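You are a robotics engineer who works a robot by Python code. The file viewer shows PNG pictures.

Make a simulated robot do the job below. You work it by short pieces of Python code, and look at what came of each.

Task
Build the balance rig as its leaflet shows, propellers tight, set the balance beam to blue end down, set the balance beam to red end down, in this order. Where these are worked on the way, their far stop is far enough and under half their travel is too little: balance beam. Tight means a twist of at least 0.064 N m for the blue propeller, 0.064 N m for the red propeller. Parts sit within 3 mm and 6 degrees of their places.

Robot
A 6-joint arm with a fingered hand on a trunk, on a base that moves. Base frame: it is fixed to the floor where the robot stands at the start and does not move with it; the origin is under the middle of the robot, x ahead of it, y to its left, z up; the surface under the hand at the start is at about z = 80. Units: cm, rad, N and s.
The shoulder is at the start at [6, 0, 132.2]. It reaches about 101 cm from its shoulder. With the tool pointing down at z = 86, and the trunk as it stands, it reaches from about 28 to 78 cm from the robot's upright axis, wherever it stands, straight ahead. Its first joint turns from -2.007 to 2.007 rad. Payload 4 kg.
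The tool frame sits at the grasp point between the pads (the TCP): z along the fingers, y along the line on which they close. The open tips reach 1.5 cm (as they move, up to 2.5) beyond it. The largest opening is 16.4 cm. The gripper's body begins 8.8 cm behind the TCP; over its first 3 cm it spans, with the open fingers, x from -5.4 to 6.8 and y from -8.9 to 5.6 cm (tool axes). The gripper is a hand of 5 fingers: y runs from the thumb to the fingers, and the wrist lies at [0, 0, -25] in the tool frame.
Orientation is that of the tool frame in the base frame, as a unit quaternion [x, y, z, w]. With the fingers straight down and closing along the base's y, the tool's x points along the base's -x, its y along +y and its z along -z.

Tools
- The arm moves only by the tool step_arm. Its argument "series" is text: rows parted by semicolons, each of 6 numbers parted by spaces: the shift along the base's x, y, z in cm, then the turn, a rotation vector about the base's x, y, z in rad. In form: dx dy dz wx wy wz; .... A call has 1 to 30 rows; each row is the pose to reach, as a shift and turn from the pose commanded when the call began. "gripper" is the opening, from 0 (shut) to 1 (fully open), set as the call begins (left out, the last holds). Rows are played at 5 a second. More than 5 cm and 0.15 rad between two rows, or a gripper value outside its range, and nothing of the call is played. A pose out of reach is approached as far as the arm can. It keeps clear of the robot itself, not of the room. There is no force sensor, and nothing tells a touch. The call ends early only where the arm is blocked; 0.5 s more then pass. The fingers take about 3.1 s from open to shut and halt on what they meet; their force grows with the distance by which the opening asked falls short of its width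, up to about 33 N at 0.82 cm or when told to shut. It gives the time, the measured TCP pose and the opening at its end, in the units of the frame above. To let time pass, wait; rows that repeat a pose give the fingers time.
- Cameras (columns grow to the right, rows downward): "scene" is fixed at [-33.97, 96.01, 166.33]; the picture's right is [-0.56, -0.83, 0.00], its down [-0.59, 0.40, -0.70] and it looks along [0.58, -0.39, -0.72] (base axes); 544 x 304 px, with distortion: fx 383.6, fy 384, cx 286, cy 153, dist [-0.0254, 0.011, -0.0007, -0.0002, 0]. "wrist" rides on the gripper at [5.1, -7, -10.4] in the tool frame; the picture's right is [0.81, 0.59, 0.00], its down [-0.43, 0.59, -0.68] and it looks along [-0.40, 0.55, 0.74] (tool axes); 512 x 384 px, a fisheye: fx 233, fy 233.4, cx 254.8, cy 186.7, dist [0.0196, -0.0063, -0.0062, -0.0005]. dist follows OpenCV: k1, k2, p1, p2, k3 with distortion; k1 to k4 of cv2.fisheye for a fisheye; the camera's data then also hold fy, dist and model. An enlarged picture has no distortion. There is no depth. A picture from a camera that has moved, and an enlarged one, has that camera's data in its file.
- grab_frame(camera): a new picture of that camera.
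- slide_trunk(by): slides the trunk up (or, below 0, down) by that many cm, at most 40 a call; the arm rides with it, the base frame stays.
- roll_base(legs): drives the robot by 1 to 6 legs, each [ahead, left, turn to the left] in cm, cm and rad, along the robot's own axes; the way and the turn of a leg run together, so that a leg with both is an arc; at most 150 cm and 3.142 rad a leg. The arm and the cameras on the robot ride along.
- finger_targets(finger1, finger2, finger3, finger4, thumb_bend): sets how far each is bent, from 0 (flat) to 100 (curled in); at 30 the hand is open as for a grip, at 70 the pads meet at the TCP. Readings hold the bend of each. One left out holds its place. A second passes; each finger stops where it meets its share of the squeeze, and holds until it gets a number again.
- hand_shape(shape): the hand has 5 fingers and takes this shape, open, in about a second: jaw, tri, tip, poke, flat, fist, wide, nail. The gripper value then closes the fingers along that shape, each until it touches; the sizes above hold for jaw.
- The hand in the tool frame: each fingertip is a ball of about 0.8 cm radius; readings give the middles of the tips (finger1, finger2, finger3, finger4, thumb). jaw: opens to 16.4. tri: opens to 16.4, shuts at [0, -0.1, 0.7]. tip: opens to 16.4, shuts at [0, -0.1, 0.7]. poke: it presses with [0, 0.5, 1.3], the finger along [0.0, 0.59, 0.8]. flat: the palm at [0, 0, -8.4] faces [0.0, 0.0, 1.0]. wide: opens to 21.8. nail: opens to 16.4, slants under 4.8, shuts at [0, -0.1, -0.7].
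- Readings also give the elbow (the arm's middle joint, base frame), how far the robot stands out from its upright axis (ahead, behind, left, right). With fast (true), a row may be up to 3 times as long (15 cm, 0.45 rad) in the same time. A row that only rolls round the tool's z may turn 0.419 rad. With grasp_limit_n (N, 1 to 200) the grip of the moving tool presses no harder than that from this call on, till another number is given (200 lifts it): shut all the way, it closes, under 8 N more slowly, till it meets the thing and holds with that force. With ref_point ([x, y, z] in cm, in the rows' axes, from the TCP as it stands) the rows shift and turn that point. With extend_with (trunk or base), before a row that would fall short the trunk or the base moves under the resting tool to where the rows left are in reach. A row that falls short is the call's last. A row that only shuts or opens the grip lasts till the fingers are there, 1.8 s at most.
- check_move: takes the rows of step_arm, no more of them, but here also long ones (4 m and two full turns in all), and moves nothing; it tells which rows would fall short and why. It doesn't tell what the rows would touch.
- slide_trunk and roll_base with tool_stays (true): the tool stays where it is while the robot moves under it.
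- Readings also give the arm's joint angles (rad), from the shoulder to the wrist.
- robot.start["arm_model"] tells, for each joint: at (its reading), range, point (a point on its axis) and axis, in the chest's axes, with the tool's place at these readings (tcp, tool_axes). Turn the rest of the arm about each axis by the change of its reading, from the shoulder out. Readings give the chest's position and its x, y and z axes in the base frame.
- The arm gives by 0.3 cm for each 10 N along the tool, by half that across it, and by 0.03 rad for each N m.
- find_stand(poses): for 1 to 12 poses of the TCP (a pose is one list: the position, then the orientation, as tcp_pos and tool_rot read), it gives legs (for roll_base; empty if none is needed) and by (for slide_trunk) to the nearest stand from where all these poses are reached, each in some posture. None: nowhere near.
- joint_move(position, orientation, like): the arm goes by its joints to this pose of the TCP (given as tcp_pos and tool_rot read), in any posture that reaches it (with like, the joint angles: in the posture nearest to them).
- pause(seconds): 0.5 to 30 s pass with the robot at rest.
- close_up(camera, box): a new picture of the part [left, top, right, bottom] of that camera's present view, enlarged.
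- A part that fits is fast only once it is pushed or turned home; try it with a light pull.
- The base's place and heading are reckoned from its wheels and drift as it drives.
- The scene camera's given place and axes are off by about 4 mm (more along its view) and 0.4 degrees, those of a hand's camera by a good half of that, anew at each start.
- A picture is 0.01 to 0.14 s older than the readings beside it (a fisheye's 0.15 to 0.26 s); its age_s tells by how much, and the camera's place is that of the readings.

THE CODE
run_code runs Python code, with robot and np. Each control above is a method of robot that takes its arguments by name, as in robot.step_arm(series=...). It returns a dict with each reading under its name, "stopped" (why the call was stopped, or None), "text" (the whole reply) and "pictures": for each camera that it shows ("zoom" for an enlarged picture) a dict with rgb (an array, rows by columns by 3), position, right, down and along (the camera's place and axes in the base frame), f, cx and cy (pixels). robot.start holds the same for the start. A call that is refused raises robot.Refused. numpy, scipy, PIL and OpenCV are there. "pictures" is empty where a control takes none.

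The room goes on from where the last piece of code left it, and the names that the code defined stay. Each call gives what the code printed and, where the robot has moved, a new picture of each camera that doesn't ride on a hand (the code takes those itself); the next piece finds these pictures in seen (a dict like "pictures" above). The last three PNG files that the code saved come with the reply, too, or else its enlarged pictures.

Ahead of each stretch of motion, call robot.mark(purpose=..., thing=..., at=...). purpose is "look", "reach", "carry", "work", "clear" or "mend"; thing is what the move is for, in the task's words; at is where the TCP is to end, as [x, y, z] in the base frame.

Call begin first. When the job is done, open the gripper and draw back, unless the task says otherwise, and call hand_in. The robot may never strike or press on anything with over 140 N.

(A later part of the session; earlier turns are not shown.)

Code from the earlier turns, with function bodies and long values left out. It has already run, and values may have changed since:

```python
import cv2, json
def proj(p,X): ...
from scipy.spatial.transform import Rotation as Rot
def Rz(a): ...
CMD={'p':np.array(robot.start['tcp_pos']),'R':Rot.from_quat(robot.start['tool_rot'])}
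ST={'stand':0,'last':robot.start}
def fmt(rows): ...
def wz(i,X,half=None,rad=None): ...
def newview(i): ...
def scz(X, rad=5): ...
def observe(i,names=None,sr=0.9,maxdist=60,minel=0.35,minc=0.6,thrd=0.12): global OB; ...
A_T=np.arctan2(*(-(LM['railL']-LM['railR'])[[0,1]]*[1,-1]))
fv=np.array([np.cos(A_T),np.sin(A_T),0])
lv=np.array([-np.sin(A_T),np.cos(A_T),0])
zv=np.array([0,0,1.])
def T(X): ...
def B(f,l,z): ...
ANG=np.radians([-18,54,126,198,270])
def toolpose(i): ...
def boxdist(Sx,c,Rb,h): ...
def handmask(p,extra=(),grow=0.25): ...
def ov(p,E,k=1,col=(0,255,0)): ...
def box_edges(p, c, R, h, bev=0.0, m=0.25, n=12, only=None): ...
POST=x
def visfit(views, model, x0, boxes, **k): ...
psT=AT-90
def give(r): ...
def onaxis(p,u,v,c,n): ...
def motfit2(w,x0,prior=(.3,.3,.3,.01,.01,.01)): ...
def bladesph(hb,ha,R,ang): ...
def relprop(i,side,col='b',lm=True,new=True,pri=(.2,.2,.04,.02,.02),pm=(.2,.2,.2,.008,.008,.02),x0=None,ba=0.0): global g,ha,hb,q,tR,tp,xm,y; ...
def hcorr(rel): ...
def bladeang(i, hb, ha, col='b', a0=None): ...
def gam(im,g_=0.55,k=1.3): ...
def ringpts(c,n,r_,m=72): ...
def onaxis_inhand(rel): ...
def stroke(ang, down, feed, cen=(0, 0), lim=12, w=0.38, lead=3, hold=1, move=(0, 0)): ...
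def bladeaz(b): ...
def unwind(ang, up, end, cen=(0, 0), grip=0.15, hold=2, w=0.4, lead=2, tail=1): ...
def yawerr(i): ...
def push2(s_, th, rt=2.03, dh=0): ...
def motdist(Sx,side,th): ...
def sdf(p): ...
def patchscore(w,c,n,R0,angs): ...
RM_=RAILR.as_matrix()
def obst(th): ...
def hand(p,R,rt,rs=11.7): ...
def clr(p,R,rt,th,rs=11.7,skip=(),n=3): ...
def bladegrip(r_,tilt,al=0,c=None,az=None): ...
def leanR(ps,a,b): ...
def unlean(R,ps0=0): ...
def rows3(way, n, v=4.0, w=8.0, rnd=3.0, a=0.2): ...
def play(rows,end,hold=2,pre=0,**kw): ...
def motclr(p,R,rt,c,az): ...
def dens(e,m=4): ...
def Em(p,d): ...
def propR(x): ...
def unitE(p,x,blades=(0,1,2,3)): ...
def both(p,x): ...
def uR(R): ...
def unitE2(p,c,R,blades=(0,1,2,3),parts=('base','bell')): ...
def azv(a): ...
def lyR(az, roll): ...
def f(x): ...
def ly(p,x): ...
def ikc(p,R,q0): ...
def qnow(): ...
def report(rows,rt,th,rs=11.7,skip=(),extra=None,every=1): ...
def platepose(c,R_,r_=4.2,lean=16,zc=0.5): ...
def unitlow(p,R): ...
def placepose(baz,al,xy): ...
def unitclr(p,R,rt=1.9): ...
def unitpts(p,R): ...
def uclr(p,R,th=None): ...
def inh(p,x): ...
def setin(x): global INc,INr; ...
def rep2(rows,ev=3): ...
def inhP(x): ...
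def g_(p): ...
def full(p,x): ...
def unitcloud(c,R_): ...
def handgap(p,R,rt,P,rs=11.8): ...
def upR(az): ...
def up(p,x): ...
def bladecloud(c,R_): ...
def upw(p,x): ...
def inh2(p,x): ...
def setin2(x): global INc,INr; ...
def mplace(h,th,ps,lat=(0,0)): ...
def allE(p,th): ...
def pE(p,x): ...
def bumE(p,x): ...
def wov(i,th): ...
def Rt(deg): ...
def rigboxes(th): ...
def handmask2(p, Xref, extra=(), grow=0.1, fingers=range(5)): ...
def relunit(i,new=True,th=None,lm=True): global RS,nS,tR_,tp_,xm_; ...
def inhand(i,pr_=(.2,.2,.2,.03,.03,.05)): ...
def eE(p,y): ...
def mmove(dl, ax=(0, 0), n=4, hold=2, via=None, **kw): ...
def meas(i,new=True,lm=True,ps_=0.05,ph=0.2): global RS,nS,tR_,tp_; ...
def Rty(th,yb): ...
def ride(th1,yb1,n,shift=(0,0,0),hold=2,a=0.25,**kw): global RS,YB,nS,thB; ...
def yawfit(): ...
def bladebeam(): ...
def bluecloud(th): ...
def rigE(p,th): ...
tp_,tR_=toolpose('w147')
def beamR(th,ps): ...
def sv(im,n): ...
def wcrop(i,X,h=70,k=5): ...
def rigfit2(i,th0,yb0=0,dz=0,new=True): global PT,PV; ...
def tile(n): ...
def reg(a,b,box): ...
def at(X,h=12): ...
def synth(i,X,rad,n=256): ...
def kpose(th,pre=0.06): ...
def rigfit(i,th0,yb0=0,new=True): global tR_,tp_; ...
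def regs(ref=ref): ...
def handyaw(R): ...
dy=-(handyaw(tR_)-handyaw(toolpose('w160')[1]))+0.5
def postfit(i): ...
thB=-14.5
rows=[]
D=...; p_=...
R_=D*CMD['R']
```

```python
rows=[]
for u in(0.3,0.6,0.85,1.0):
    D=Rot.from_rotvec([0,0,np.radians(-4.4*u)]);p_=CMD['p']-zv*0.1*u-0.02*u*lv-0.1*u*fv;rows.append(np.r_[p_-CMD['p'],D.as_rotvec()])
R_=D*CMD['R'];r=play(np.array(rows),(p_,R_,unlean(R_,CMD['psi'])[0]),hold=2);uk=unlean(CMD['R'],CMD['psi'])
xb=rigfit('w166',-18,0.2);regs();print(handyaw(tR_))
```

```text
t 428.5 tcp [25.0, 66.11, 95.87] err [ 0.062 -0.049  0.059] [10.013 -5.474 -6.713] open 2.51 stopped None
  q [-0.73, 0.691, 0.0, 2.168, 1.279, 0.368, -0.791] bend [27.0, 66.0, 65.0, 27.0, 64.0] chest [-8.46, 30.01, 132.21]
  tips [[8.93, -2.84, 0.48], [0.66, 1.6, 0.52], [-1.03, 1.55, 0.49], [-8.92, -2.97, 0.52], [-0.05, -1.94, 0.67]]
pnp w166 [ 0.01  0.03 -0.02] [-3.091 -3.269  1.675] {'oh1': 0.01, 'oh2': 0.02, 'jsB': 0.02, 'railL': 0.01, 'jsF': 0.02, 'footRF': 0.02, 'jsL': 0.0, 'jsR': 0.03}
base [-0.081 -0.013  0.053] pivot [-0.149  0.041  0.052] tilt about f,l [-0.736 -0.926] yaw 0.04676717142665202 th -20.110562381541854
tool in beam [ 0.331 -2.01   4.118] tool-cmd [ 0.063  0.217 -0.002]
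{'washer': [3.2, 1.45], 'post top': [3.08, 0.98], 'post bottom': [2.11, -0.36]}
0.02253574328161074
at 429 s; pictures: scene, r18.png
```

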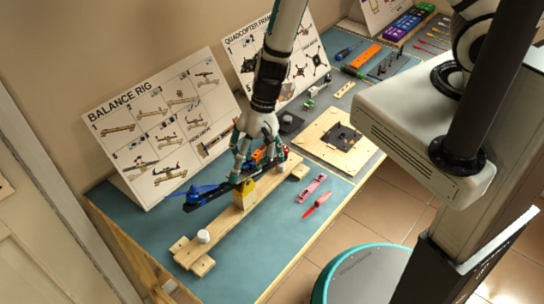

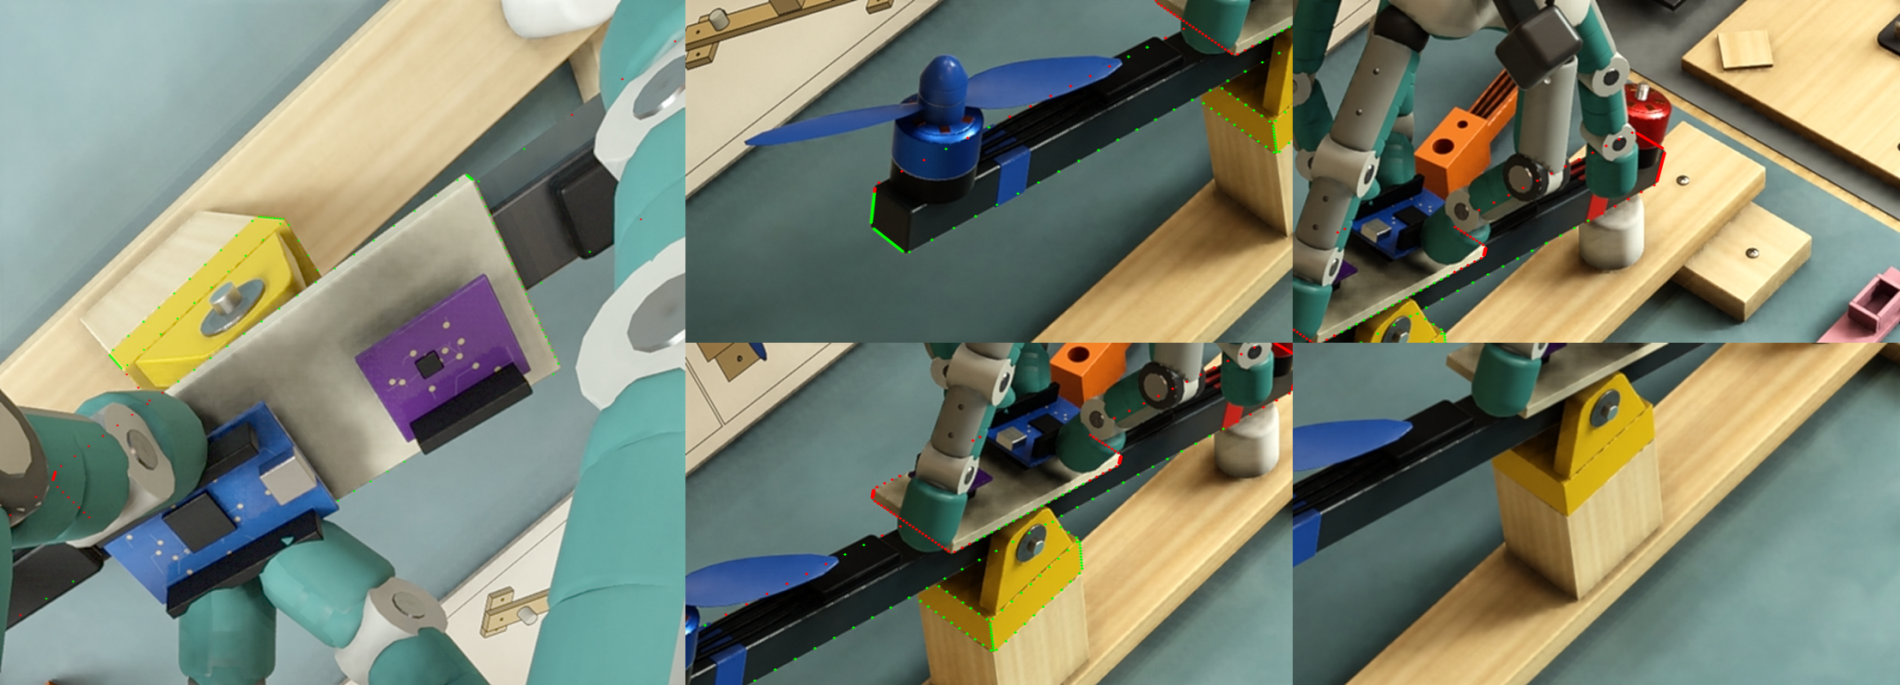

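```python
pK2=CMD['p']+0.14*fv;gK=T(np.array(r['tcp_pos']))-T(CMD['p'])
way=[pK2,pK2-zv*0.3,pK2-zv*0.7+0.02*lv,pK2-zv*1.1+0.08*lv,pK2-zv*1.15+0.16*lv,pK2-zv*1.15+0.16*lv,pK2-zv*1.15+0.02*lv,pK2-zv*1.15-0.12*lv,pK2-zv*1.15-0.12*lv,pK2-zv*1.15]
rows=np.array([np.r_[p-CMD['p'],0,0,0] for p in way])
r=play(rows,(way[-1],CMD['R'],CMD['psi']),hold=1);print('give',T(np.array(r['tcp_pos']))-T(CMD['p'])-gK)
xb=rigfit('w167',-20.1,0);regs()
```

```text
t 430.8 tcp [24.99, 65.98, 95.54] err [-0.082 -0.219  0.879] [16.577 -2.549 -9.421] open 2.62 stopped None
  q [-0.724, 0.707, 0.0, 2.157, 1.3, 0.372, -0.813] bend [27.0, 66.0, 66.0, 27.0, 63.0] chest [-8.6, 29.83, 132.16]
  tips [[8.93, -2.84, 0.48], [0.66, 1.6, 0.52], [-0.81, 1.56, 0.5], [-8.92, -2.97, 0.52], [0.01, -1.9, 0.5]]
give [-0.187 -0.122  0.82 ]
pnp w167 [ 0.     0.058 -0.102] [-2.585 -1.497  1.637] {'oh1': 0.01, 'oh2': 0.01, 'jsB': 0.01, 'railL': 0.01, 'jsF': 0.01, 'footRF': 0.02, 'jsL': 0.01, 'jsR': 0.02}
base [ 0.005 -0.059  0.003] pivot [ 0.006 -0.06   0.003] tilt about f,l [0.019 0.013] yaw -0.6251922140248375 th -20.08501841995958
tool in beam [ 0.264 -2.077  3.932] tool-cmd [0.024 0.073 0.855]
{'washer': [1.66, -1.18], 'post top': [1.37, -0.55], 'post bottom': [0.77, -0.18]}
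at 431 s; pictures: scene, r19.png
```

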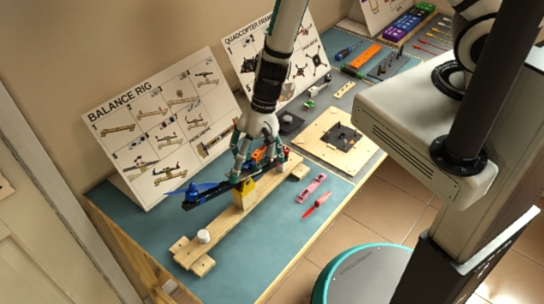

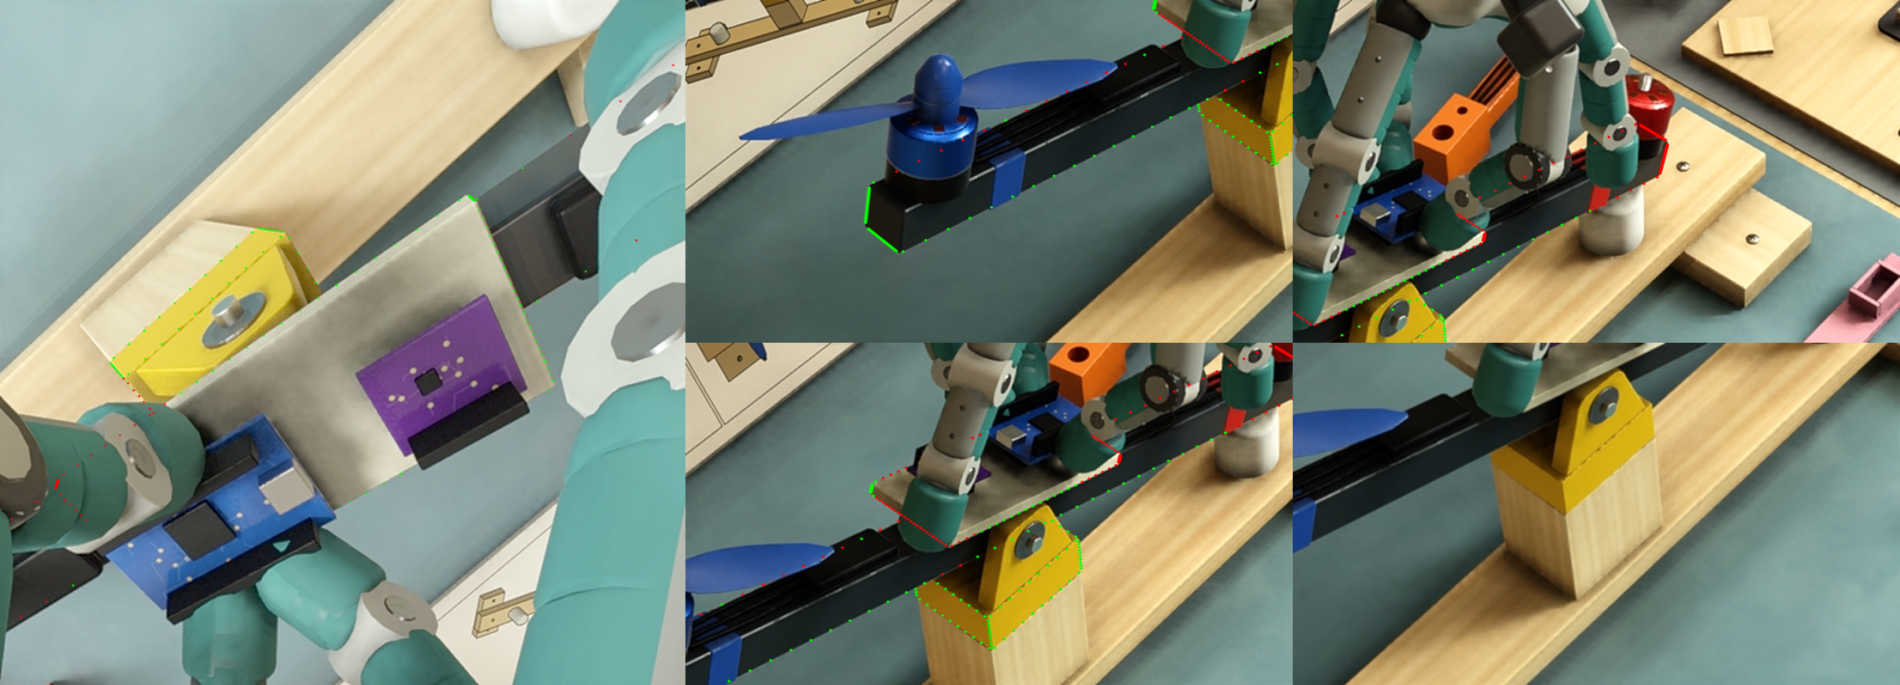

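```python
way=[pK2-zv*0.8,pK2-zv*0.4,pK2-zv*0.12,pK2-zv*0.05,pK2-zv*0.05-0.1*fv,pK2-zv*0.05-0.2*fv]
rows=np.array([np.r_[p-CMD['p'],0,0,0] for p in way])
r=play(rows,(way[-1],CMD['R'],CMD['psi']),hold=1);print('give',T(np.array(r['tcp_pos']))-T(CMD['p'])-gK)
xb=rigfit('w168',-20.1,0);regs()
```

```text
t 432.3 tcp [25.0, 66.09, 95.93] err [ 0.119 -0.052  0.169] [11.181 -3.896 -6.494] open 2.58 stopped None
  q [-0.73, 0.691, 0.0, 2.168, 1.285, 0.368, -0.796] bend [27.0, 66.0, 66.0, 27.0, 63.0] chest [-8.36, 30.2, 132.18]
  tips [[8.93, -2.84, 0.48], [0.66, 1.6, 0.52], [-0.88, 1.6, 0.51], [-8.92, -2.97, 0.52], [0.01, -1.91, 0.55]]
give [ 0.054 -0.019  0.11 ]
pnp w168 [-0.093  0.222 -0.067] [-3.729 -1.259  0.644] {'oh1': 0.01, 'oh2': 0.01, 'jsB': 0.02, 'railL': 0.0, 'jsF': 0.0, 'footRF': 0.02, 'jsL': 0.01, 'jsR': 0.02}
base [-0.024 -0.01   0.033] pivot [-0.059  0.04   0.033] tilt about f,l [-0.689 -0.481] yaw -0.41638137825949983 th -19.028927125890547
tool in beam [ 0.259 -2.044  4.082] tool-cmd [0.138 0.252 0.04 ]
{'washer': [1.6, 0.73], 'post top': [1.45, 0.43], 'post bottom': [0.88, -0.28]}
at 432 s; pictures: scene, r20.png
```

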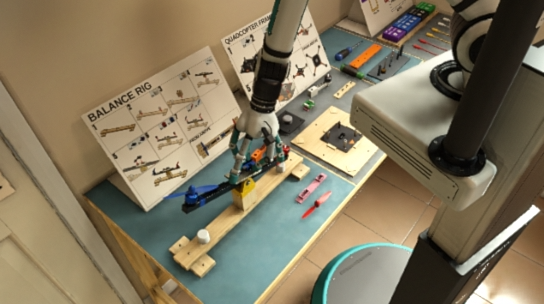

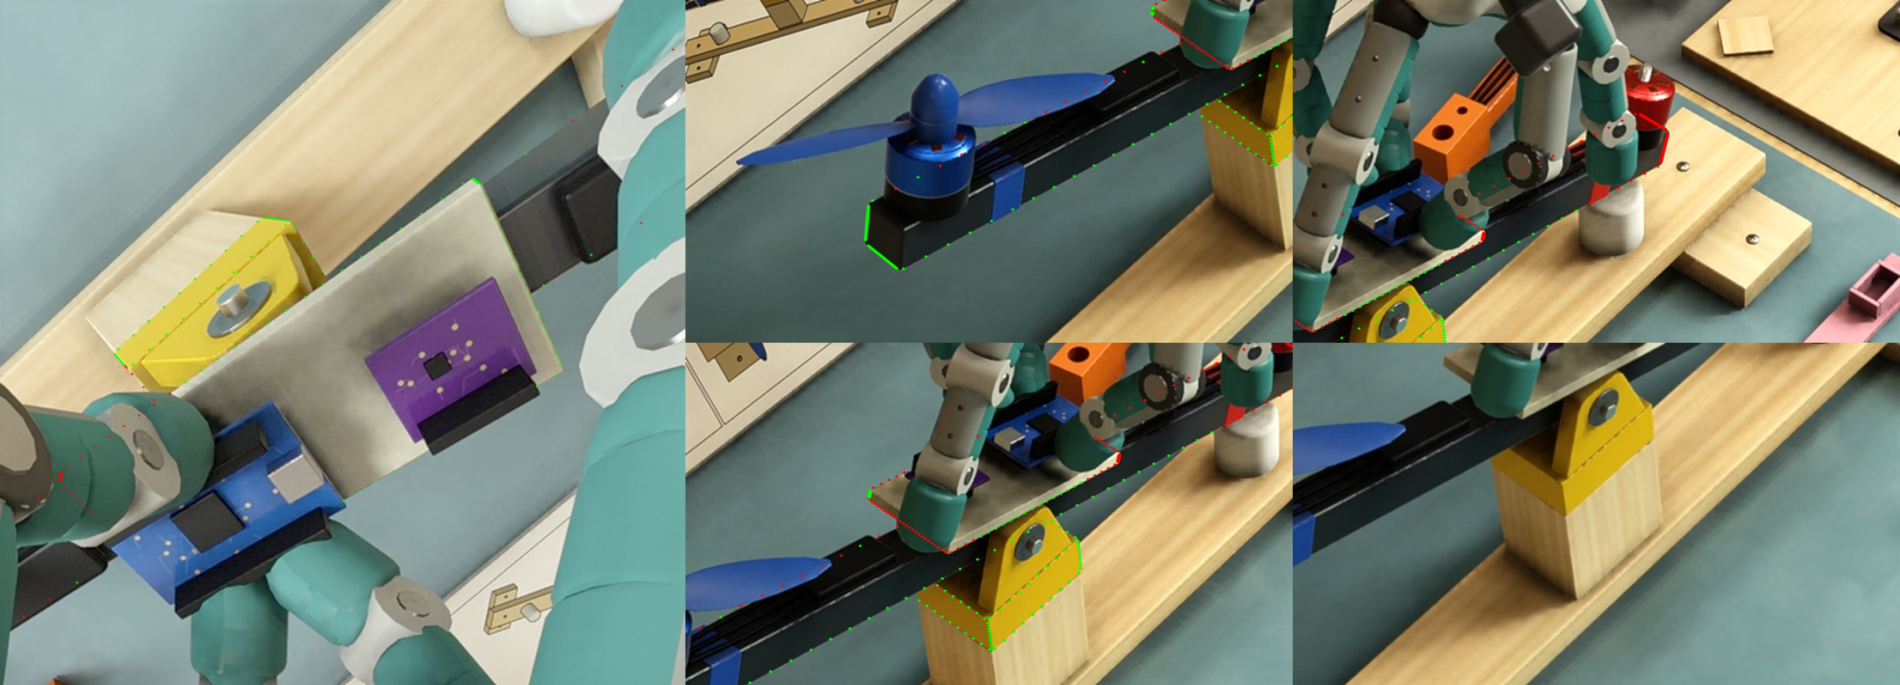

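```python
from scipy.optimize import brentq
BR=np.array([[0,11.8,-1.0],[17,10.5,0],[20,10.2,.15],[27,9.35,.48],[30,9.03,.7],[54,4.08,.7],[58,3.35,.7],[64,2.05,.66],[70,.8,.62]])
def chain(bend):
    r_,z_=np.interp(bend,BR[:,0],BR[:,1]),np.interp(bend,BR[:,0],BR[:,2]);L=np.array([4.95,3.44,2.17]);D=np.hypot(r_-4.6,z_+8.8)
    def pts(k): a=np.array([0,-k,-1.53*k]);return np.vstack([[0,0],np.cumsum(L[:,None]*np.c_[np.sin(a),np.cos(a)],0)])
    k=0 if D>=L.sum() else brentq(lambda k:np.linalg.norm(pts(k)[-1])-D,0,1.6)
    P=pts(k);a=np.arctan2(r_-4.6,z_+8.8)-np.arctan2(*P[-1]);P=P@np.array([[np.cos(a),-np.sin(a)],[np.sin(a),np.cos(a)]])+[4.6,-8.8]
    J=np.c_[P,[1.15,1.3,1.12,0.85]];return np.vstack([J[i]+(J[i+1]-J[i])*t for i in range(3) for t in np.linspace(0,1,7)])
print(chain(57.5)[[0,6,13,20]].round(2),chain(45)[[0,6,13,20]].round(2))
def hand5(p,R,bends):
    F=[]
    for k in range(5):
        C=chain(bends[k]);F.append(np.c_[C[:,0]*np.cos(ANG[k]),C[:,0]*np.sin(ANG[k]),C[:,1],C[:,2]])
    t=np.arange(16)*np.pi/8
    for r_,z_,q_ in((4.2,-9.8,1.5),(3.8,-11.3,1.5),(2.9,-13,1.5)): F.append(np.c_[r_*np.cos(t),r_*np.sin(t),0*t+z_,0*t+q_])
    F.append(np.array([[0,0,-16,3.4],[0,0,-20,4.3],[0,0,-25,6],[5.3,-7.3,-10.8,2.0],[4,-5.5,-13,1.3]]));F=np.vstack(F)
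    return np.c_[p+R.apply(F[:,:3]),F[:,3]]
def clr5(p,R,bends,th,skip=(),n=3):
    Sx=hand5(p,R,bends);O=obst(th);O['rail']=(B(42.85,59.6,82.16),RM_,[2.3,22.5,0.67]);O['cheek']=(B(42.85,59.62,91.5),RM_,[1.9,1.5,1.7])
    d_={k:round(float(boxdist(Sx,*b)),2) for k,b in O.items() if k not in skip};P=bluecloud(th);d_['blue']=round(float((np.linalg.norm(Sx[:,None,:3]-P[None,::2],axis=2)-Sx[:,3:4]).min()),1)
    return sorted(d_.items(),key=lambda a:a[1])[:n]
thB=-19.5;YB=0
for al in(40,45,50):
    R=leanR(psT,0,-al)
    for tip in((42.5,86.2),(42.5,86.8)):
        p=B(tip[0],59.62,tip[1])-R.apply([0,4.55,0.7])
        print(al,tip,T(p).round(2),ikc(p,R,np.array([-1.5,1.1,1.8,-1,.9,2.])).round(2));print('   open',clr5(p,R,[0,42,42,0,66],thB,n=5));print('   shut',clr5(p,R,[0,46.5,46.5,0,66],thB,n=5))
```

```text
[[ 4.6  -8.8   1.15]
 [ 6.16 -4.1   1.3 ]
 [ 4.91 -0.9   1.12]
 [ 3.44  0.7   0.85]] [[ 4.6  -8.8   1.15]
 [ 7.3  -4.65  1.3 ]
 [ 6.92 -1.23  1.12]
 [ 5.94  0.7   0.85]]
40 (42.5, 86.2) [38.56 59.62 83.81] [-1.37  1.14  2.08 -2.14  0.74  3.25]
   open [('beam', -0.52), ('deck', 0.18), ('post', 0.5), ('br', 0.62), ('pink', 0.78)]
   shut [('beam', -0.11), ('post', -0.05), ('br', 0.32), ('deck', 0.47), ('pink', 0.78)]
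40 (42.5, 86.8) [38.56 59.62 84.41] [-1.37  1.12  2.1  -2.14  0.73  3.24]
   open [('beam', -0.79), ('deck', -0.27), ('post', 0.5), ('br', 0.6), ('blu', 1.18)]
   shut [('beam', -0.4), ('post', -0.05), ('deck', -0.01), ('br', 0.21), ('pink', 1.2)]
45 (42.5, 86.2) [38.79 59.62 83.48] [-1.41  1.19  2.06 -2.12  0.84  3.27]
   open [('beam', -0.24), ('post', 0.5), ('deck', 0.61), ('br', 0.64), ('mat', 0.67)]
   shut [('post', -0.05), ('beam', 0.21), ('br', 0.33), ('mat', 0.67), ('pink', 0.68)]
45 (42.5, 86.8) [38.79 59.62 84.08] [-1.41  1.17  2.07 -2.11  0.83  3.27]
   open [('beam', -0.62), ('deck', 0.2), ('post', 0.5), ('br', 0.6), ('pink', 1.05)]
   shut [('beam', -0.13), ('post', -0.05), ('br', 0.22), ('deck', 0.42), ('pink', 1.05)]
50 (42.5, 86.2) [39.04 59.62 83.16] [-1.44  1.25  2.03 -2.09  0.93  3.29]
   open [('beam', 0.05), ('mat', 0.11), ('post', 0.5), ('pink', 0.51), ('br', 0.66)]
   shut [('post', -0.05), ('mat', 0.11), ('br', 0.33), ('beam', 0.49), ('pink', 0.51)]
50 (42.5, 86.8) [39.04 59.62 83.76] [-1.44  1.23  2.04 -2.09  0.93  3.29]
   open [('beam', -0.39), ('post', 0.5), ('br', 0.6), ('deck', 0.66), ('mat', 0.71)]
   shut [('post', -0.05), ('beam', 0.14), ('br', 0.23), ('mat', 0.71), ('deck', 0.88)]
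at 432 s; pictures: none, as the robot has not moved
```

```python
print(CMD, T(CMD['p']))
print({k:v for k,v in ST['last'].items() if k not in('text','pictures')})
```

```text
{'p': array([24.881, 66.142, 95.761]), 'R': Rotation.from_matrix(array([[-0.269,  0.956, -0.117],
                            [ 0.889,  0.293,  0.353],
                            [ 0.371, -0.009, -0.928]])), 'psi': np.float64(-73.04991508294032)} [42.86  56.185 95.761]
{'stopped': None, 'time': 432.3, 'tcp_pos': [25.0, 66.09, 95.93], 'tool_rot': [0.586, 0.787, 0.115, -0.156], 'opening': 2.58, 'shape': 'tri', 'bend': [27.0, 66.0, 66.0, 27.0, 63.0], 'fingertips': [[8.93, -2.84, 0.48], [0.66, 1.6, 0.52], [-0.88, 1.6, 0.51], [-8.92, -2.97, 0.52], [0.01, -1.91, 0.55]], 'joint angles': [-0.73, 0.691, 0.0, 2.168, 1.285, 0.368, -0.796], 'elbow': [16.52, 46.67, 156.94], "joints allow a turn about the tool's z of": [3.665, -2.269], 'trunk travel left (down, up)': [-85.0, 14.0], 'robot x, y, heading': [-8.61, 29.86, -0.005], 'stands out': [42.1, 34.2, 45.0, 31.7], 'chest position': [-8.36, 30.2, 132.18], 'chest axes': [[1.0, -0.001, -0.0011], [0.001, 1.0, -0.0021], [0.0011, 0.0021, 1.0]]}
at 432 s; pictures: none, as the robot has not moved
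```

```python
S=robot.grab_frame(camera='scene')['pictures']['scene']
W=robot.grab_frame(camera='wrist')['pictures']['wrist']
sv(np.hstack([cv2.resize(S['rgb'],None,fx=2,fy=2,interpolation=cv2.INTER_CUBIC),cv2.resize(W['rgb'],(811,608))]),'cur1.png')
z=scz(B(40,58,88),26)
sv(cv2.resize(z['rgb'],None,fx=2.2,fy=2.2,interpolation=cv2.INTER_CUBIC),'cur2.png')
import os
print(sorted(os.listdir('.'),key=lambda f:os.path.getmtime(f))[:40])
```

```text
['now.json', 'printed.txt', 'm0.png', 'a0.png', 'c.png', 'a1.png', 'a2.png', 'r1.png', 'r2.png', 'r3.png', 'r4.png', 'r5.png', 'r6.png', 'r7.png', 'r8.png', 'r9.png', 'r10.png', 'r11.png', 'a.png', 'r12.png', 'r13.png', 'r14.png', 'r15.png', 'b.png', 'r16.png', 'r17.png', 'r18.png', 'r19.png', 'r20.png', '.shown', '.new', '.mark', 'cur1.png', 'pics', '.link', 'cur2.png']
at 432 s; pictures: cur1.png, cur2.png
```

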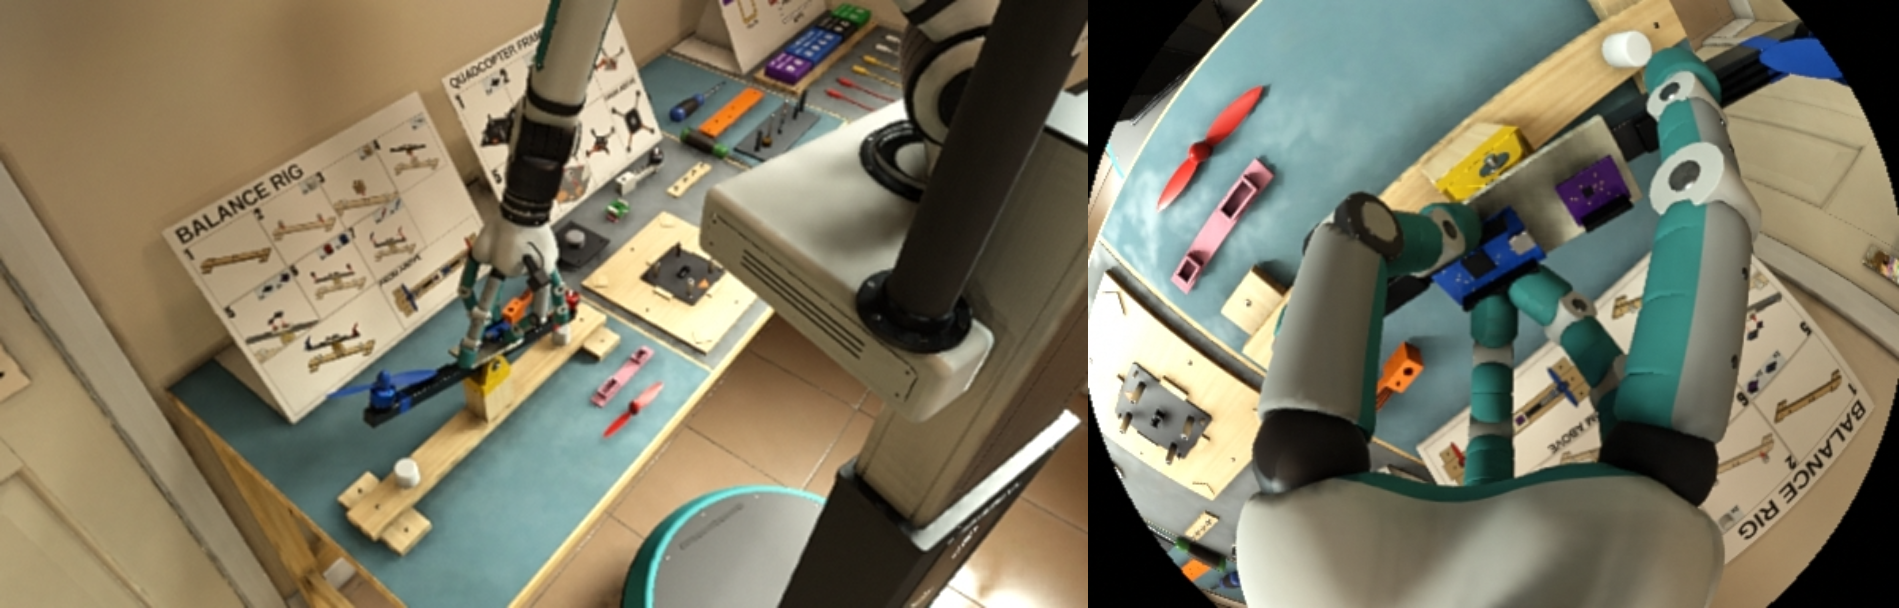

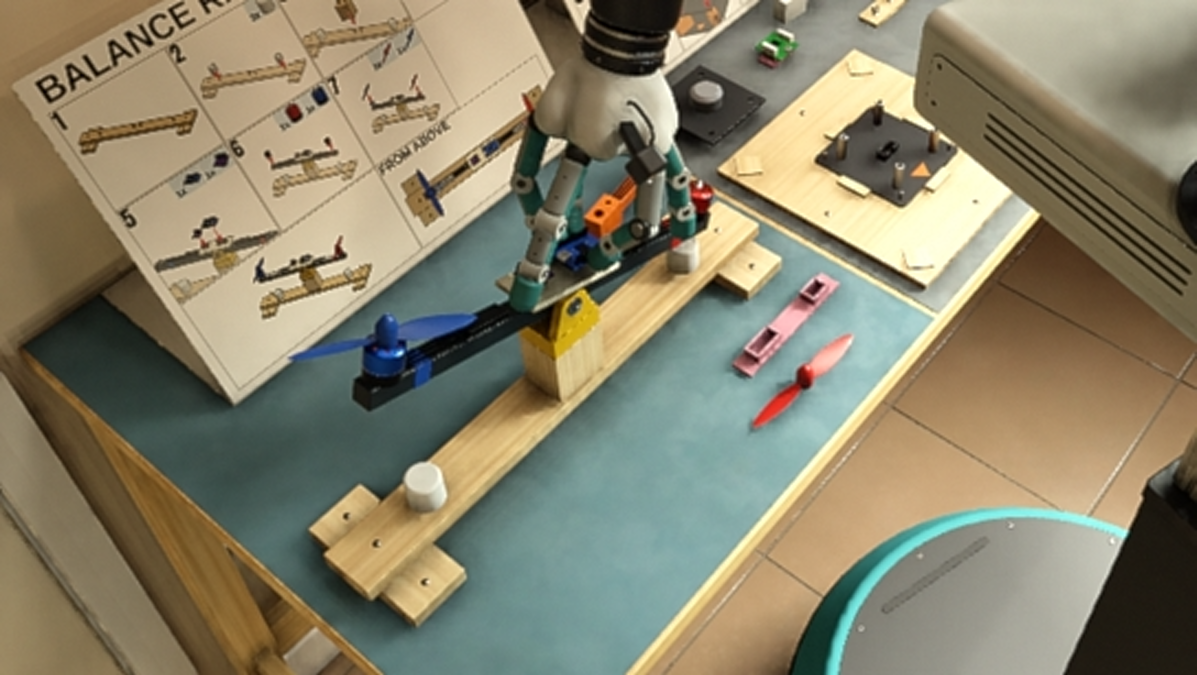

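```python
print(BR); print(np.degrees(ANG))
for k,b in obst(0).items(): print(k,T(b[0]).round(2),np.round(b[2],2))
```

```text
[[ 0.   11.8  -1.  ]
 [17.   10.5   0.  ]
 [20.   10.2   0.15]
 [27.    9.35  0.48]
 [30.    9.03  0.7 ]
 [54.    4.08  0.7 ]
 [58.    3.35  0.7 ]
 [64.    2.05  0.66]
 [70.    0.8   0.62]]
[-18.  54. 126. 198. 270.]
br [42.85 59.62 89.33] [2.   2.5  0.97]
beam [42.85 59.62 92.53] [ 0.85 18.43  0.88]
deck [42.85 59.62 94.39] [1.98 4.68 0.24]
sR [42.85 57.44 95.08] [0.52 1.43 0.45]
sB [42.85 62.51 95.08] [0.52 0.89 0.45]
post [42.83 59.62 85.61] [2.   2.5  2.75]
pur [42.85 62.5  96.03] [1.  1.2 0.5]
blu [42.85 57.44 96.03] [1.4 2.2 0.5]
rmot [42.85 42.84 95.11] [1.4 1.4 1.7]
rail [42.85 59.6  82.15] [ 2.6 22.5  0.7]
bolt [42.85 59.62 92.53] [2.7 0.5 0.5]
cheek [42.85 59.62 91.8 ] [1.9 1.8 1.7]
bL [42.85 73.6  84.6 ] [1.4 1.4 1.9]
bR [42.85 45.6  84.6 ] [1.4 1.4 1.9]
fL [42.85 79.1  80.8 ] [6.3  2.2  0.75]
fR [42.85 40.1  80.8 ] [6.3  2.2  0.75]
esc [42.85 67.62 93.63] [0.7 2.  0.3]
stud [42.85 76.4  93.81] [0.4 0.4 0.4]
pink [32.8 45.  80.6] [1.  6.2 0.7]
rprop [28.1  46.64 81.13] [1.2 6.5 1.1]
mat [40. 50. 79.] [20.   60.    1.03]
at 432 s; pictures: none, as the robot has not moved
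```

```python
from scipy.optimize import differential_evolution
BL=np.arange(0,71,1.);CH=np.array([chain(b) for b in BL])
def ch(b): i=int(min(b,69));u=b-i;return CH[i]*(1-u)+CH[i+1]*u
t_=np.arange(16)*np.pi/8
PALM=np.vstack([np.c_[r_*np.cos(t_),r_*np.sin(t_),0*t_-9.9,0*t_+1.5] for r_ in(0.8,2.0,3.1,4.2)])
def fing(p,R,k,b):
    C=ch(b);return np.c_[p+R.apply(np.c_[C[:,0]*np.cos(ANG[k]),C[:,0]*np.sin(ANG[k]),C[:,1]]),C[:,2]]
PB=(B(42.85,59.62,86.5),RM_,np.array([2.0,2.5,3.7]))
def touchbend(p,R,k):
    ds=[boxdist(fing(p,R,k,b)[-1:],*PB) for b in (40,70)]
    if ds[0]<0 or ds[1]>0: return None
    return brentq(lambda b:boxdist(fing(p,R,k,b)[-1:],*PB),40,70,xtol=.05)
OBS={}
def straddle(x,th,zt,sp=0,verbose=False):
    df,dl,la,lb,dps=x;R=leanR(psT+dps,la,lb);p=B(42.85+df,59.62+dl,88.3)
    for it in range(2):
        bs=[touchbend(p,R,k) for k in(1,2,4)]
        if None in bs: return -5
        tips=[fing(p,R,k,b)[-1,:3] for k,b in zip((1,2,4),bs)]
        if it==0: p=p+zv*(zt-min(t[2] for t in tips))
    if th not in OBS: OBS[th]={k:v for k,v in obst(th).items() if k in('beam','deck','pur','blu','bolt','esc','sR','sB')}
    parts={'palm':np.c_[p+R.apply(PALM[:,:3]),PALM[:,3]]}
    for k,b in zip((1,2,4,0,3),bs+[sp,sp]): parts[k]=fing(p,R,k,b)
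    d={(a,k):boxdist(S_,*b) for a,S_ in parts.items() for k,b in OBS[th].items()}
    if verbose:
        print('p',T(p).round(2),'bends',np.round(bs,1),'tips',[T(t).round(2) for t in tips]);print(sorted([(round(v,2),k) for k,v in d.items()],key=lambda a:a[0])[:8])
    return min(d.values())
for th in (0,-19.5):
    for zt in (87.9,87.5):
        o=differential_evolution(lambda x:-straddle(x,th,zt),[(-1.2,1.2),(-1.2,1.2),(-25,30),(-25,25),(-15,15)],seed=1,maxiter=18,popsize=8,tol=1e-3,polish=False)
        print('th',th,'zt',zt,o.x.round(2),round(-o.fun,2));straddle(o.x,th,zt,verbose=True)
straddle([0,0,0,0,0],0,87.9,verbose=True)
```

```text
th 0 zt 87.9 [  1.11  -0.29  -2.04 -16.5   -0.32] 0.51
p [43.96 59.33 89.8 ] bends [64.3 64.1 52.8] tips [array([45.7 , 60.48, 89.59]), array([45.7 , 58.12, 89.67]), array([40.  , 59.31, 87.9 ])]
[(np.float64(0.51), (0, 'beam')), (np.float64(0.54), (2, 'blu')), (np.float64(0.54), (3, 'blu')), (np.float64(0.58), (0, 'deck')), (np.float64(0.64), (1, 'deck')), (np.float64(0.64), (1, 'bolt')), (np.float64(0.64), (0, 'esc')), (np.float64(0.68), (2, 'deck'))]
th 0 zt 87.5 [ -1.15   0.25 -25.     6.37   1.58] 0.62
p [41.7  59.87 89.92] bends [48.5 50.2 65.9] tips [array([45.66, 62.37, 87.5 ]), array([45.69, 56.99, 90.02]), array([40.  , 59.6 , 89.53])]
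[(np.float64(0.62), (0, 'esc')), (np.float64(0.63), (0, 'beam')), (np.float64(0.64), (3, 'blu')), (np.float64(0.66), ('palm', 'pur')), (np.float64(0.7), (4, 'bolt')), (np.float64(1.23), (1, 'deck')), (np.float64(1.24), (2, 'bolt')), (np.float64(1.51), (2, 'deck'))]
th -19.5 zt 87.9 [-1.09 -0.3  25.85  2.12  2.75] 1.07
p [41.76 59.32 89.81] bends [49.8 50.6 65.5] tips [array([45.61, 62.44, 90.39]), array([45.7, 57.3, 87.9]), array([40.  , 59.51, 89.25])]
[(np.float64(1.07), (4, 'bolt')), (np.float64(1.09), (2, 'blu')), (np.float64(1.11), (1, 'deck')), (np.float64(1.11), (0, 'pur')), (np.float64(1.13), (3, 'beam')), (np.float64(1.14), (2, 'deck')), (np.float64(1.15), (0, 'deck')), (np.float64(1.17), (1, 'bolt'))]
th -19.5 zt 87.5 [-1.06 -0.03 29.22  2.13  1.98] 0.96
p [41.79 59.59 89.56] bends [50.5 50.6 65.3] tips [array([45.58, 62.55, 90.25]), array([45.7 , 57.64, 87.5 ]), array([40.  , 59.84, 89.02])]
[(np.float64(0.96), (0, 'pur')), (np.float64(0.97), (2, 'blu')), (np.float64(0.99), (2, 'deck')), (np.float64(1.0), (3, 'beam')), (np.float64(1.03), (0, 'deck')), (np.float64(1.05), ('palm', 'blu')), (np.float64(1.11), (1, 'bolt')), (np.float64(1.12), (1, 'deck'))]
p [42.85 59.62 88.6 ] bends [57.1 57.1 60.3] tips [array([45.7 , 61.69, 87.9 ]), array([45.7 , 57.55, 87.9 ]), array([40.  , 59.62, 87.92])]
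[(np.float64(-0.55), (3, 'blu')), (np.float64(-0.14), (0, 'pur')), (np.float64(0.35), (0, 'beam')), (np.float64(0.35), (3, 'beam')), (np.float64(0.37), (0, 'esc')), (np.float64(0.38), (0, 'deck')), (np.float64(0.39), (3, 'deck')), (np.float64(0.47), ('palm', 'pur'))]
at 432 s; pictures: none, as the robot has not moved
```

```python
def straddle2(x,th,zt,sp=0,verbose=False):
    df,dl,la,lb,dps=x;R=leanR(psT+dps,la,lb);p=B(42.85+df,59.62+dl,88.8)
    for it in range(2):
        bs=[touchbend(p,R,k) for k in(1,2,4)]
        if None in bs: return -5
        tips=[fing(p,R,k,b)[-1,:3] for k,b in zip((1,2,4),bs)]
        if it==0: p=p+zv*(zt-max(tips[2][2],min(tips[0][2],tips[1][2])))
    if th not in OBS: OBS[th]={k:v for k,v in obst(th).items() if k in('beam','deck','pur','blu','bolt','esc','sR','sB')}
    parts={'palm':np.c_[p+R.apply(PALM[:,:3]),PALM[:,3]]}
    for k,b in zip((1,2,4,0,3),bs+[sp,sp]): parts[k]=fing(p,R,k,b)
    d={(a,k):boxdist(S_,*b) for a,S_ in parts.items() for k,b in OBS[th].items()}
    pen=sum(max(0,abs(T(t)[1]-59.62)-2.3) for t in tips)
    if verbose:
        print('p',T(p).round(2),'bends',np.round(bs,1),'tips',[T(t).round(2) for t in tips]);print(sorted([(round(float(v),2),k) for k,v in d.items()],key=lambda a:a[0])[:8])
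    return min(d.values())-pen
for th in (-19.5,):
  for sp in (0,27):
    for zt in (88.0,87.7):
        o=differential_evolution(lambda x:-straddle2(x,th,zt,sp),[(-1.2,1.4),(-1.2,1.2),(5,35),(-25,15),(-15,15)],seed=1,maxiter=22,popsize=8,tol=1e-3,polish=False)
        print('th',th,'sp',sp,'zt',zt,o.x.round(2),round(-o.fun,2));straddle2(o.x,th,zt,sp,verbose=True)
```

```text
th -19.5 sp 0 zt 88.0 [-0.46 -0.34 26.46 -5.2   2.76] 0.65
p [42.39 59.28 88.87] bends [53.1 55.3 62.1] tips [array([45.7 , 61.91, 89.72]), array([45.7 , 57.63, 87.59]), array([40.  , 59.52, 88.  ])]
[(0.65, (1, 'bolt')), (0.67, (1, 'blu')), (0.67, (0, 'deck')), (0.68, (3, 'beam')), (0.69, (2, 'blu')), (0.7, (1, 'deck')), (0.74, ('palm', 'blu')), (0.81, (2, 'deck'))]
th -19.5 sp 0 zt 87.7 [-0.22 -0.3  25.68 -7.61  2.72] 0.56
p [42.63 59.32 88.72] bends [54.7 57.  60.8] tips [array([45.7 , 61.76, 89.55]), array([45.7 , 57.79, 87.63]), array([40.  , 59.58, 87.7 ])]
[(0.56, (1, 'deck')), (0.56, (1, 'blu')), (0.56, (1, 'bolt')), (0.56, (2, 'blu')), (0.57, (0, 'deck')), (0.58, ('palm', 'blu')), (0.59, (3, 'beam')), (0.7, (2, 'deck'))]
th -19.5 sp 27 zt 88.0 [-0.62 -0.57 23.89 -5.32  3.74] 0.54
p [42.23 59.05 88.88] bends [51.9 54.5 62.8] tips [array([45.7 , 61.91, 89.72]), array([45.7 , 57.32, 87.68]), array([40.  , 59.23, 88.  ])]
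[(0.55, (1, 'deck')), (0.61, (0, 'deck')), (0.61, (3, 'beam')), (0.62, (2, 'blu')), (0.63, (1, 'blu')), (0.68, (1, 'bolt')), (0.73, (1, 'pur')), (0.8, (2, 'deck'))]
th -19.5 sp 27 zt 87.7 [-0.29 -0.42 24.78 -8.02  3.06] 0.48
p [42.56 59.2  88.73] bends [54.1 56.7 61.1] tips [array([45.7 , 61.73, 89.6 ]), array([45.7 , 57.63, 87.7 ]), array([40.  , 59.44, 87.7 ])]
[(0.48, (1, 'deck')), (0.48, (0, 'deck')), (0.5, (3, 'beam')), (0.51, (1, 'blu')), (0.51, (2, 'blu')), (0.53, (1, 'bolt')), (0.67, ('palm', 'blu')), (0.67, (2, 'deck'))]
at 432 s; pictures: none, as the robot has not moved
```

```python
xs_=np.array([-0.32,-0.40,25.0,-7.5,3.0]);straddle2(xs_,-19.5,87.75,0,verbose=True);straddle2(xs_,-19.5,87.75,27,verbose=True)
offK2=B(0.05,0.24,0)-B(0,0,0)-0.05*zv
pS=B(42.53,59.22,88.76)-offK2
print('now',T(CMD['p']),unlean(CMD['R'],psT),psT)
def clrS(p,R,bends,th=-19.5,n=3,skip=()):
    parts={'palm':np.c_[p+R.apply(PALM[:,:3]),PALM[:,3]]}
    for k in range(5): parts[k]=fing(p,R,k,bends[k])
    d=[(round(float(boxdist(S_,*b)),2),a,k) for a,S_ in parts.items() for k,b in obst(th).items() if k not in skip];return sorted(d,key=lambda a:a[0])[:n]
rows,end=rows3([(pS,psT+3,25,-7.5)],n=11,a=0.35)
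q=qnow()
for j,rw in enumerate(rows):
    p=CMD['p']+rw[:3];R=Rot.from_rotvec(rw[3:])*CMD['R'];q=ikc(p,R,q)
    print(j,T(p+offK2).round(2),q.round(2),clrS(p+offK2,R,[0,46,46,0,46]),clrS(p+offK2,R,[27,46,46,27,46],n=1))
print(robot.check_move(series=fmt(rows))['text'])
```

```text
p [42.53 59.22 88.75] bends [53.9 56.4 61.3] tips [array([45.7 , 61.76, 89.61]), array([45.7 , 57.63, 87.67]), array([40.  , 59.45, 87.75])]
[(0.52, (1, 'deck')), (0.54, (1, 'blu')), (0.54, (2, 'blu')), (0.56, (1, 'bolt')), (0.65, (3, 'beam')), (0.68, ('palm', 'blu')), (0.68, (0, 'deck')), (0.7, (2, 'deck'))]
p [42.53 59.22 88.75] bends [53.9 56.4 61.3] tips [array([45.7 , 61.76, 89.61]), array([45.7 , 57.63, 87.67]), array([40.  , 59.45, 87.75])]
[(0.46, (0, 'deck')), (0.51, (3, 'beam')), (0.52, (1, 'deck')), (0.54, (1, 'blu')), (0.54, (2, 'blu')), (0.56, (1, 'bolt')), (0.68, ('palm', 'blu')), (0.7, (2, 'deck'))]
now [42.86  56.185 95.761] (np.float64(-73.04991508294032), np.float64(21.795003525350594), np.float64(0.6026621071182484)) -73.2773176871959
0 [42.9  56.48 95.58] [-0.74  0.71  2.16  1.25  0.36 -0.77] [(2.09, 2, 'deck'), (2.11, 1, 'deck'), (2.22, 3, 'rmot')] [(2.09, 2, 'deck')]
1 [42.88 56.63 95.21] [-0.74  0.72  2.16  1.3   0.36 -0.82] [(1.95, 1, 'deck'), (1.98, 2, 'deck'), (2.2, 3, 'rmot')] [(1.78, 3, 'beam')]
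2 [42.85 56.88 94.57] [-0.75  0.73  2.16  1.39  0.35 -0.91] [(1.78, 1, 'deck'), (1.91, 2, 'deck'), (2.1, 1, 'bolt')] [(1.31, 3, 'beam')]
3 [42.8  57.24 93.69] [-0.76  0.76  2.16  1.52  0.34 -1.04] [(1.56, 1, 'bolt'), (1.7, 1, 'deck'), (1.93, 2, 'deck')] [(0.98, 3, 'beam')]
4 [42.75 57.63 92.72] [-0.77  0.78  2.16  1.67  0.33 -1.18] [(1.23, 1, 'bolt'), (1.58, 3, 'beam'), (1.7, 1, 'cheek')] [(0.76, 3, 'beam')]
5 [42.69 58.02 91.75] [-0.78  0.81  2.15  1.82  0.34 -1.33] [(1.18, 3, 'beam'), (1.28, 1, 'bolt'), (1.59, 3, 'bR')] [(0.61, 3, 'beam')]
6 [42.64 58.41 90.78] [-0.79  0.84  2.15  1.96  0.35 -1.47] [(0.93, 3, 'beam'), (1.19, 3, 'bR'), (1.31, 0, 'pur')] [(0.52, 0, 'deck')]
7 [42.59 58.76 89.9 ] [-0.8   0.87  2.14  2.07  0.36 -1.59] [(0.76, 3, 'beam'), (0.89, 0, 'deck'), (1.24, 0, 'pur')] [(0.41, 0, 'deck')]
8 [42.56 59.02 89.27] [-0.81  0.89  2.14  2.15  0.37 -1.67] [(0.66, 3, 'beam'), (0.74, 0, 'deck'), (1.07, 2, 'blu')] [(0.43, 0, 'deck')]
9 [42.54 59.17 88.89] [-0.81  0.9   2.14  2.2   0.38 -1.71] [(0.64, 3, 'beam'), (0.69, 0, 'deck'), (0.8, 2, 'blu')] [(0.45, 0, 'deck')]
10 [42.53 59.22 88.76] [-0.81  0.9   2.14  2.21  0.39 -1.72] [(0.65, 3, 'beam'), (0.68, 'palm', 'blu'), (0.68, 0, 'deck')] [(0.46, 0, 'deck')]
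every row is in reach
fingertips at the last pose, as now bent (base frame): [[18.0, 75.6, 91.6], [25.0, 70.0, 88.9], [25.5, 68.7, 88.2], [24.0, 60.6, 84.2], [21.9, 68.4, 88.0]]
at 432 s; pictures: scene
```

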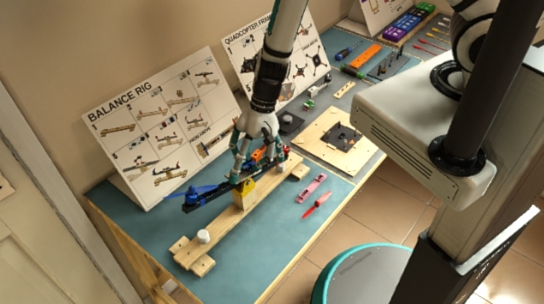

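```python
robot.mark(purpose='mend',thing='post',at=[round(float(a),1) for a in pS])
r=play(rows,end,hold=1,pre=4,gripper=0.56)
W=newview('w169')
try: observe('w169')
except Exception as e: print('no lm',e)
tp_,tR_=toolpose('w169');print('tool',T(tp_),'tool-cmd',T(tp_)-T(CMD['p']),'tips',[T(tp_+tR_.apply(t)).round(2) for t in r['fingertips']])
sv(np.hstack([cv2.resize(W['rgb'],None,fx=2,fy=2,interpolation=cv2.INTER_CUBIC),cv2.resize(scz(B(42.5,59.6,91),10)['rgb'],(900,768) if False else None,fx=768/304,fy=768/304,interpolation=cv2.INTER_CUBIC)[:768,:]]) if False else cv2.resize(W['rgb'],None,fx=2.2,fy=2.2,interpolation=cv2.INTER_CUBIC),'a.png')
sv(cv2.resize(scz(B(42.5,59.6,91),12)['rgb'],None,fx=2.2,fy=2.2,interpolation=cv2.INTER_CUBIC),'b.png')
```

```text
t 437.4 tcp [23.69, 68.7, 88.9] err [-0.023 -0.009  0.09 ] [ 3.027 -2.808 -7.65 ] open 9.12 stopped None
  q [-0.815, 0.892, 0.0, 2.149, 2.241, 0.393, -1.747] bend [0.0, 48.0, 48.0, 8.0, 48.0] chest [-8.38, 30.22, 132.19]
  tips [[11.12, -3.61, -0.93], [3.08, 4.31, 0.73], [-3.07, 4.27, 0.75], [-10.72, -3.54, -0.74], [-0.04, -5.45, 0.68]]
pnp w169 [-0.008  0.086  0.035] [-3.098 -0.51   0.919] {'jsB': 0.02, 'railL': 0.04, 'footLB': 0.03, 'footRF': 0.01, 'railR': 0.0, 'jsL': 0.0}
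tool [42.405 59.268 88.91 ] tool-cmd [-0.075  0.288  0.1  ] tips [array([37.89, 68.94, 93.78]), array([46.53, 62.43, 90.17]), array([46.95, 56.85, 87.62]), array([39.61, 49.18, 84.63]), array([37.11, 59.45, 87.46])]
at 437 s; pictures: scene, a.png, b.png
```

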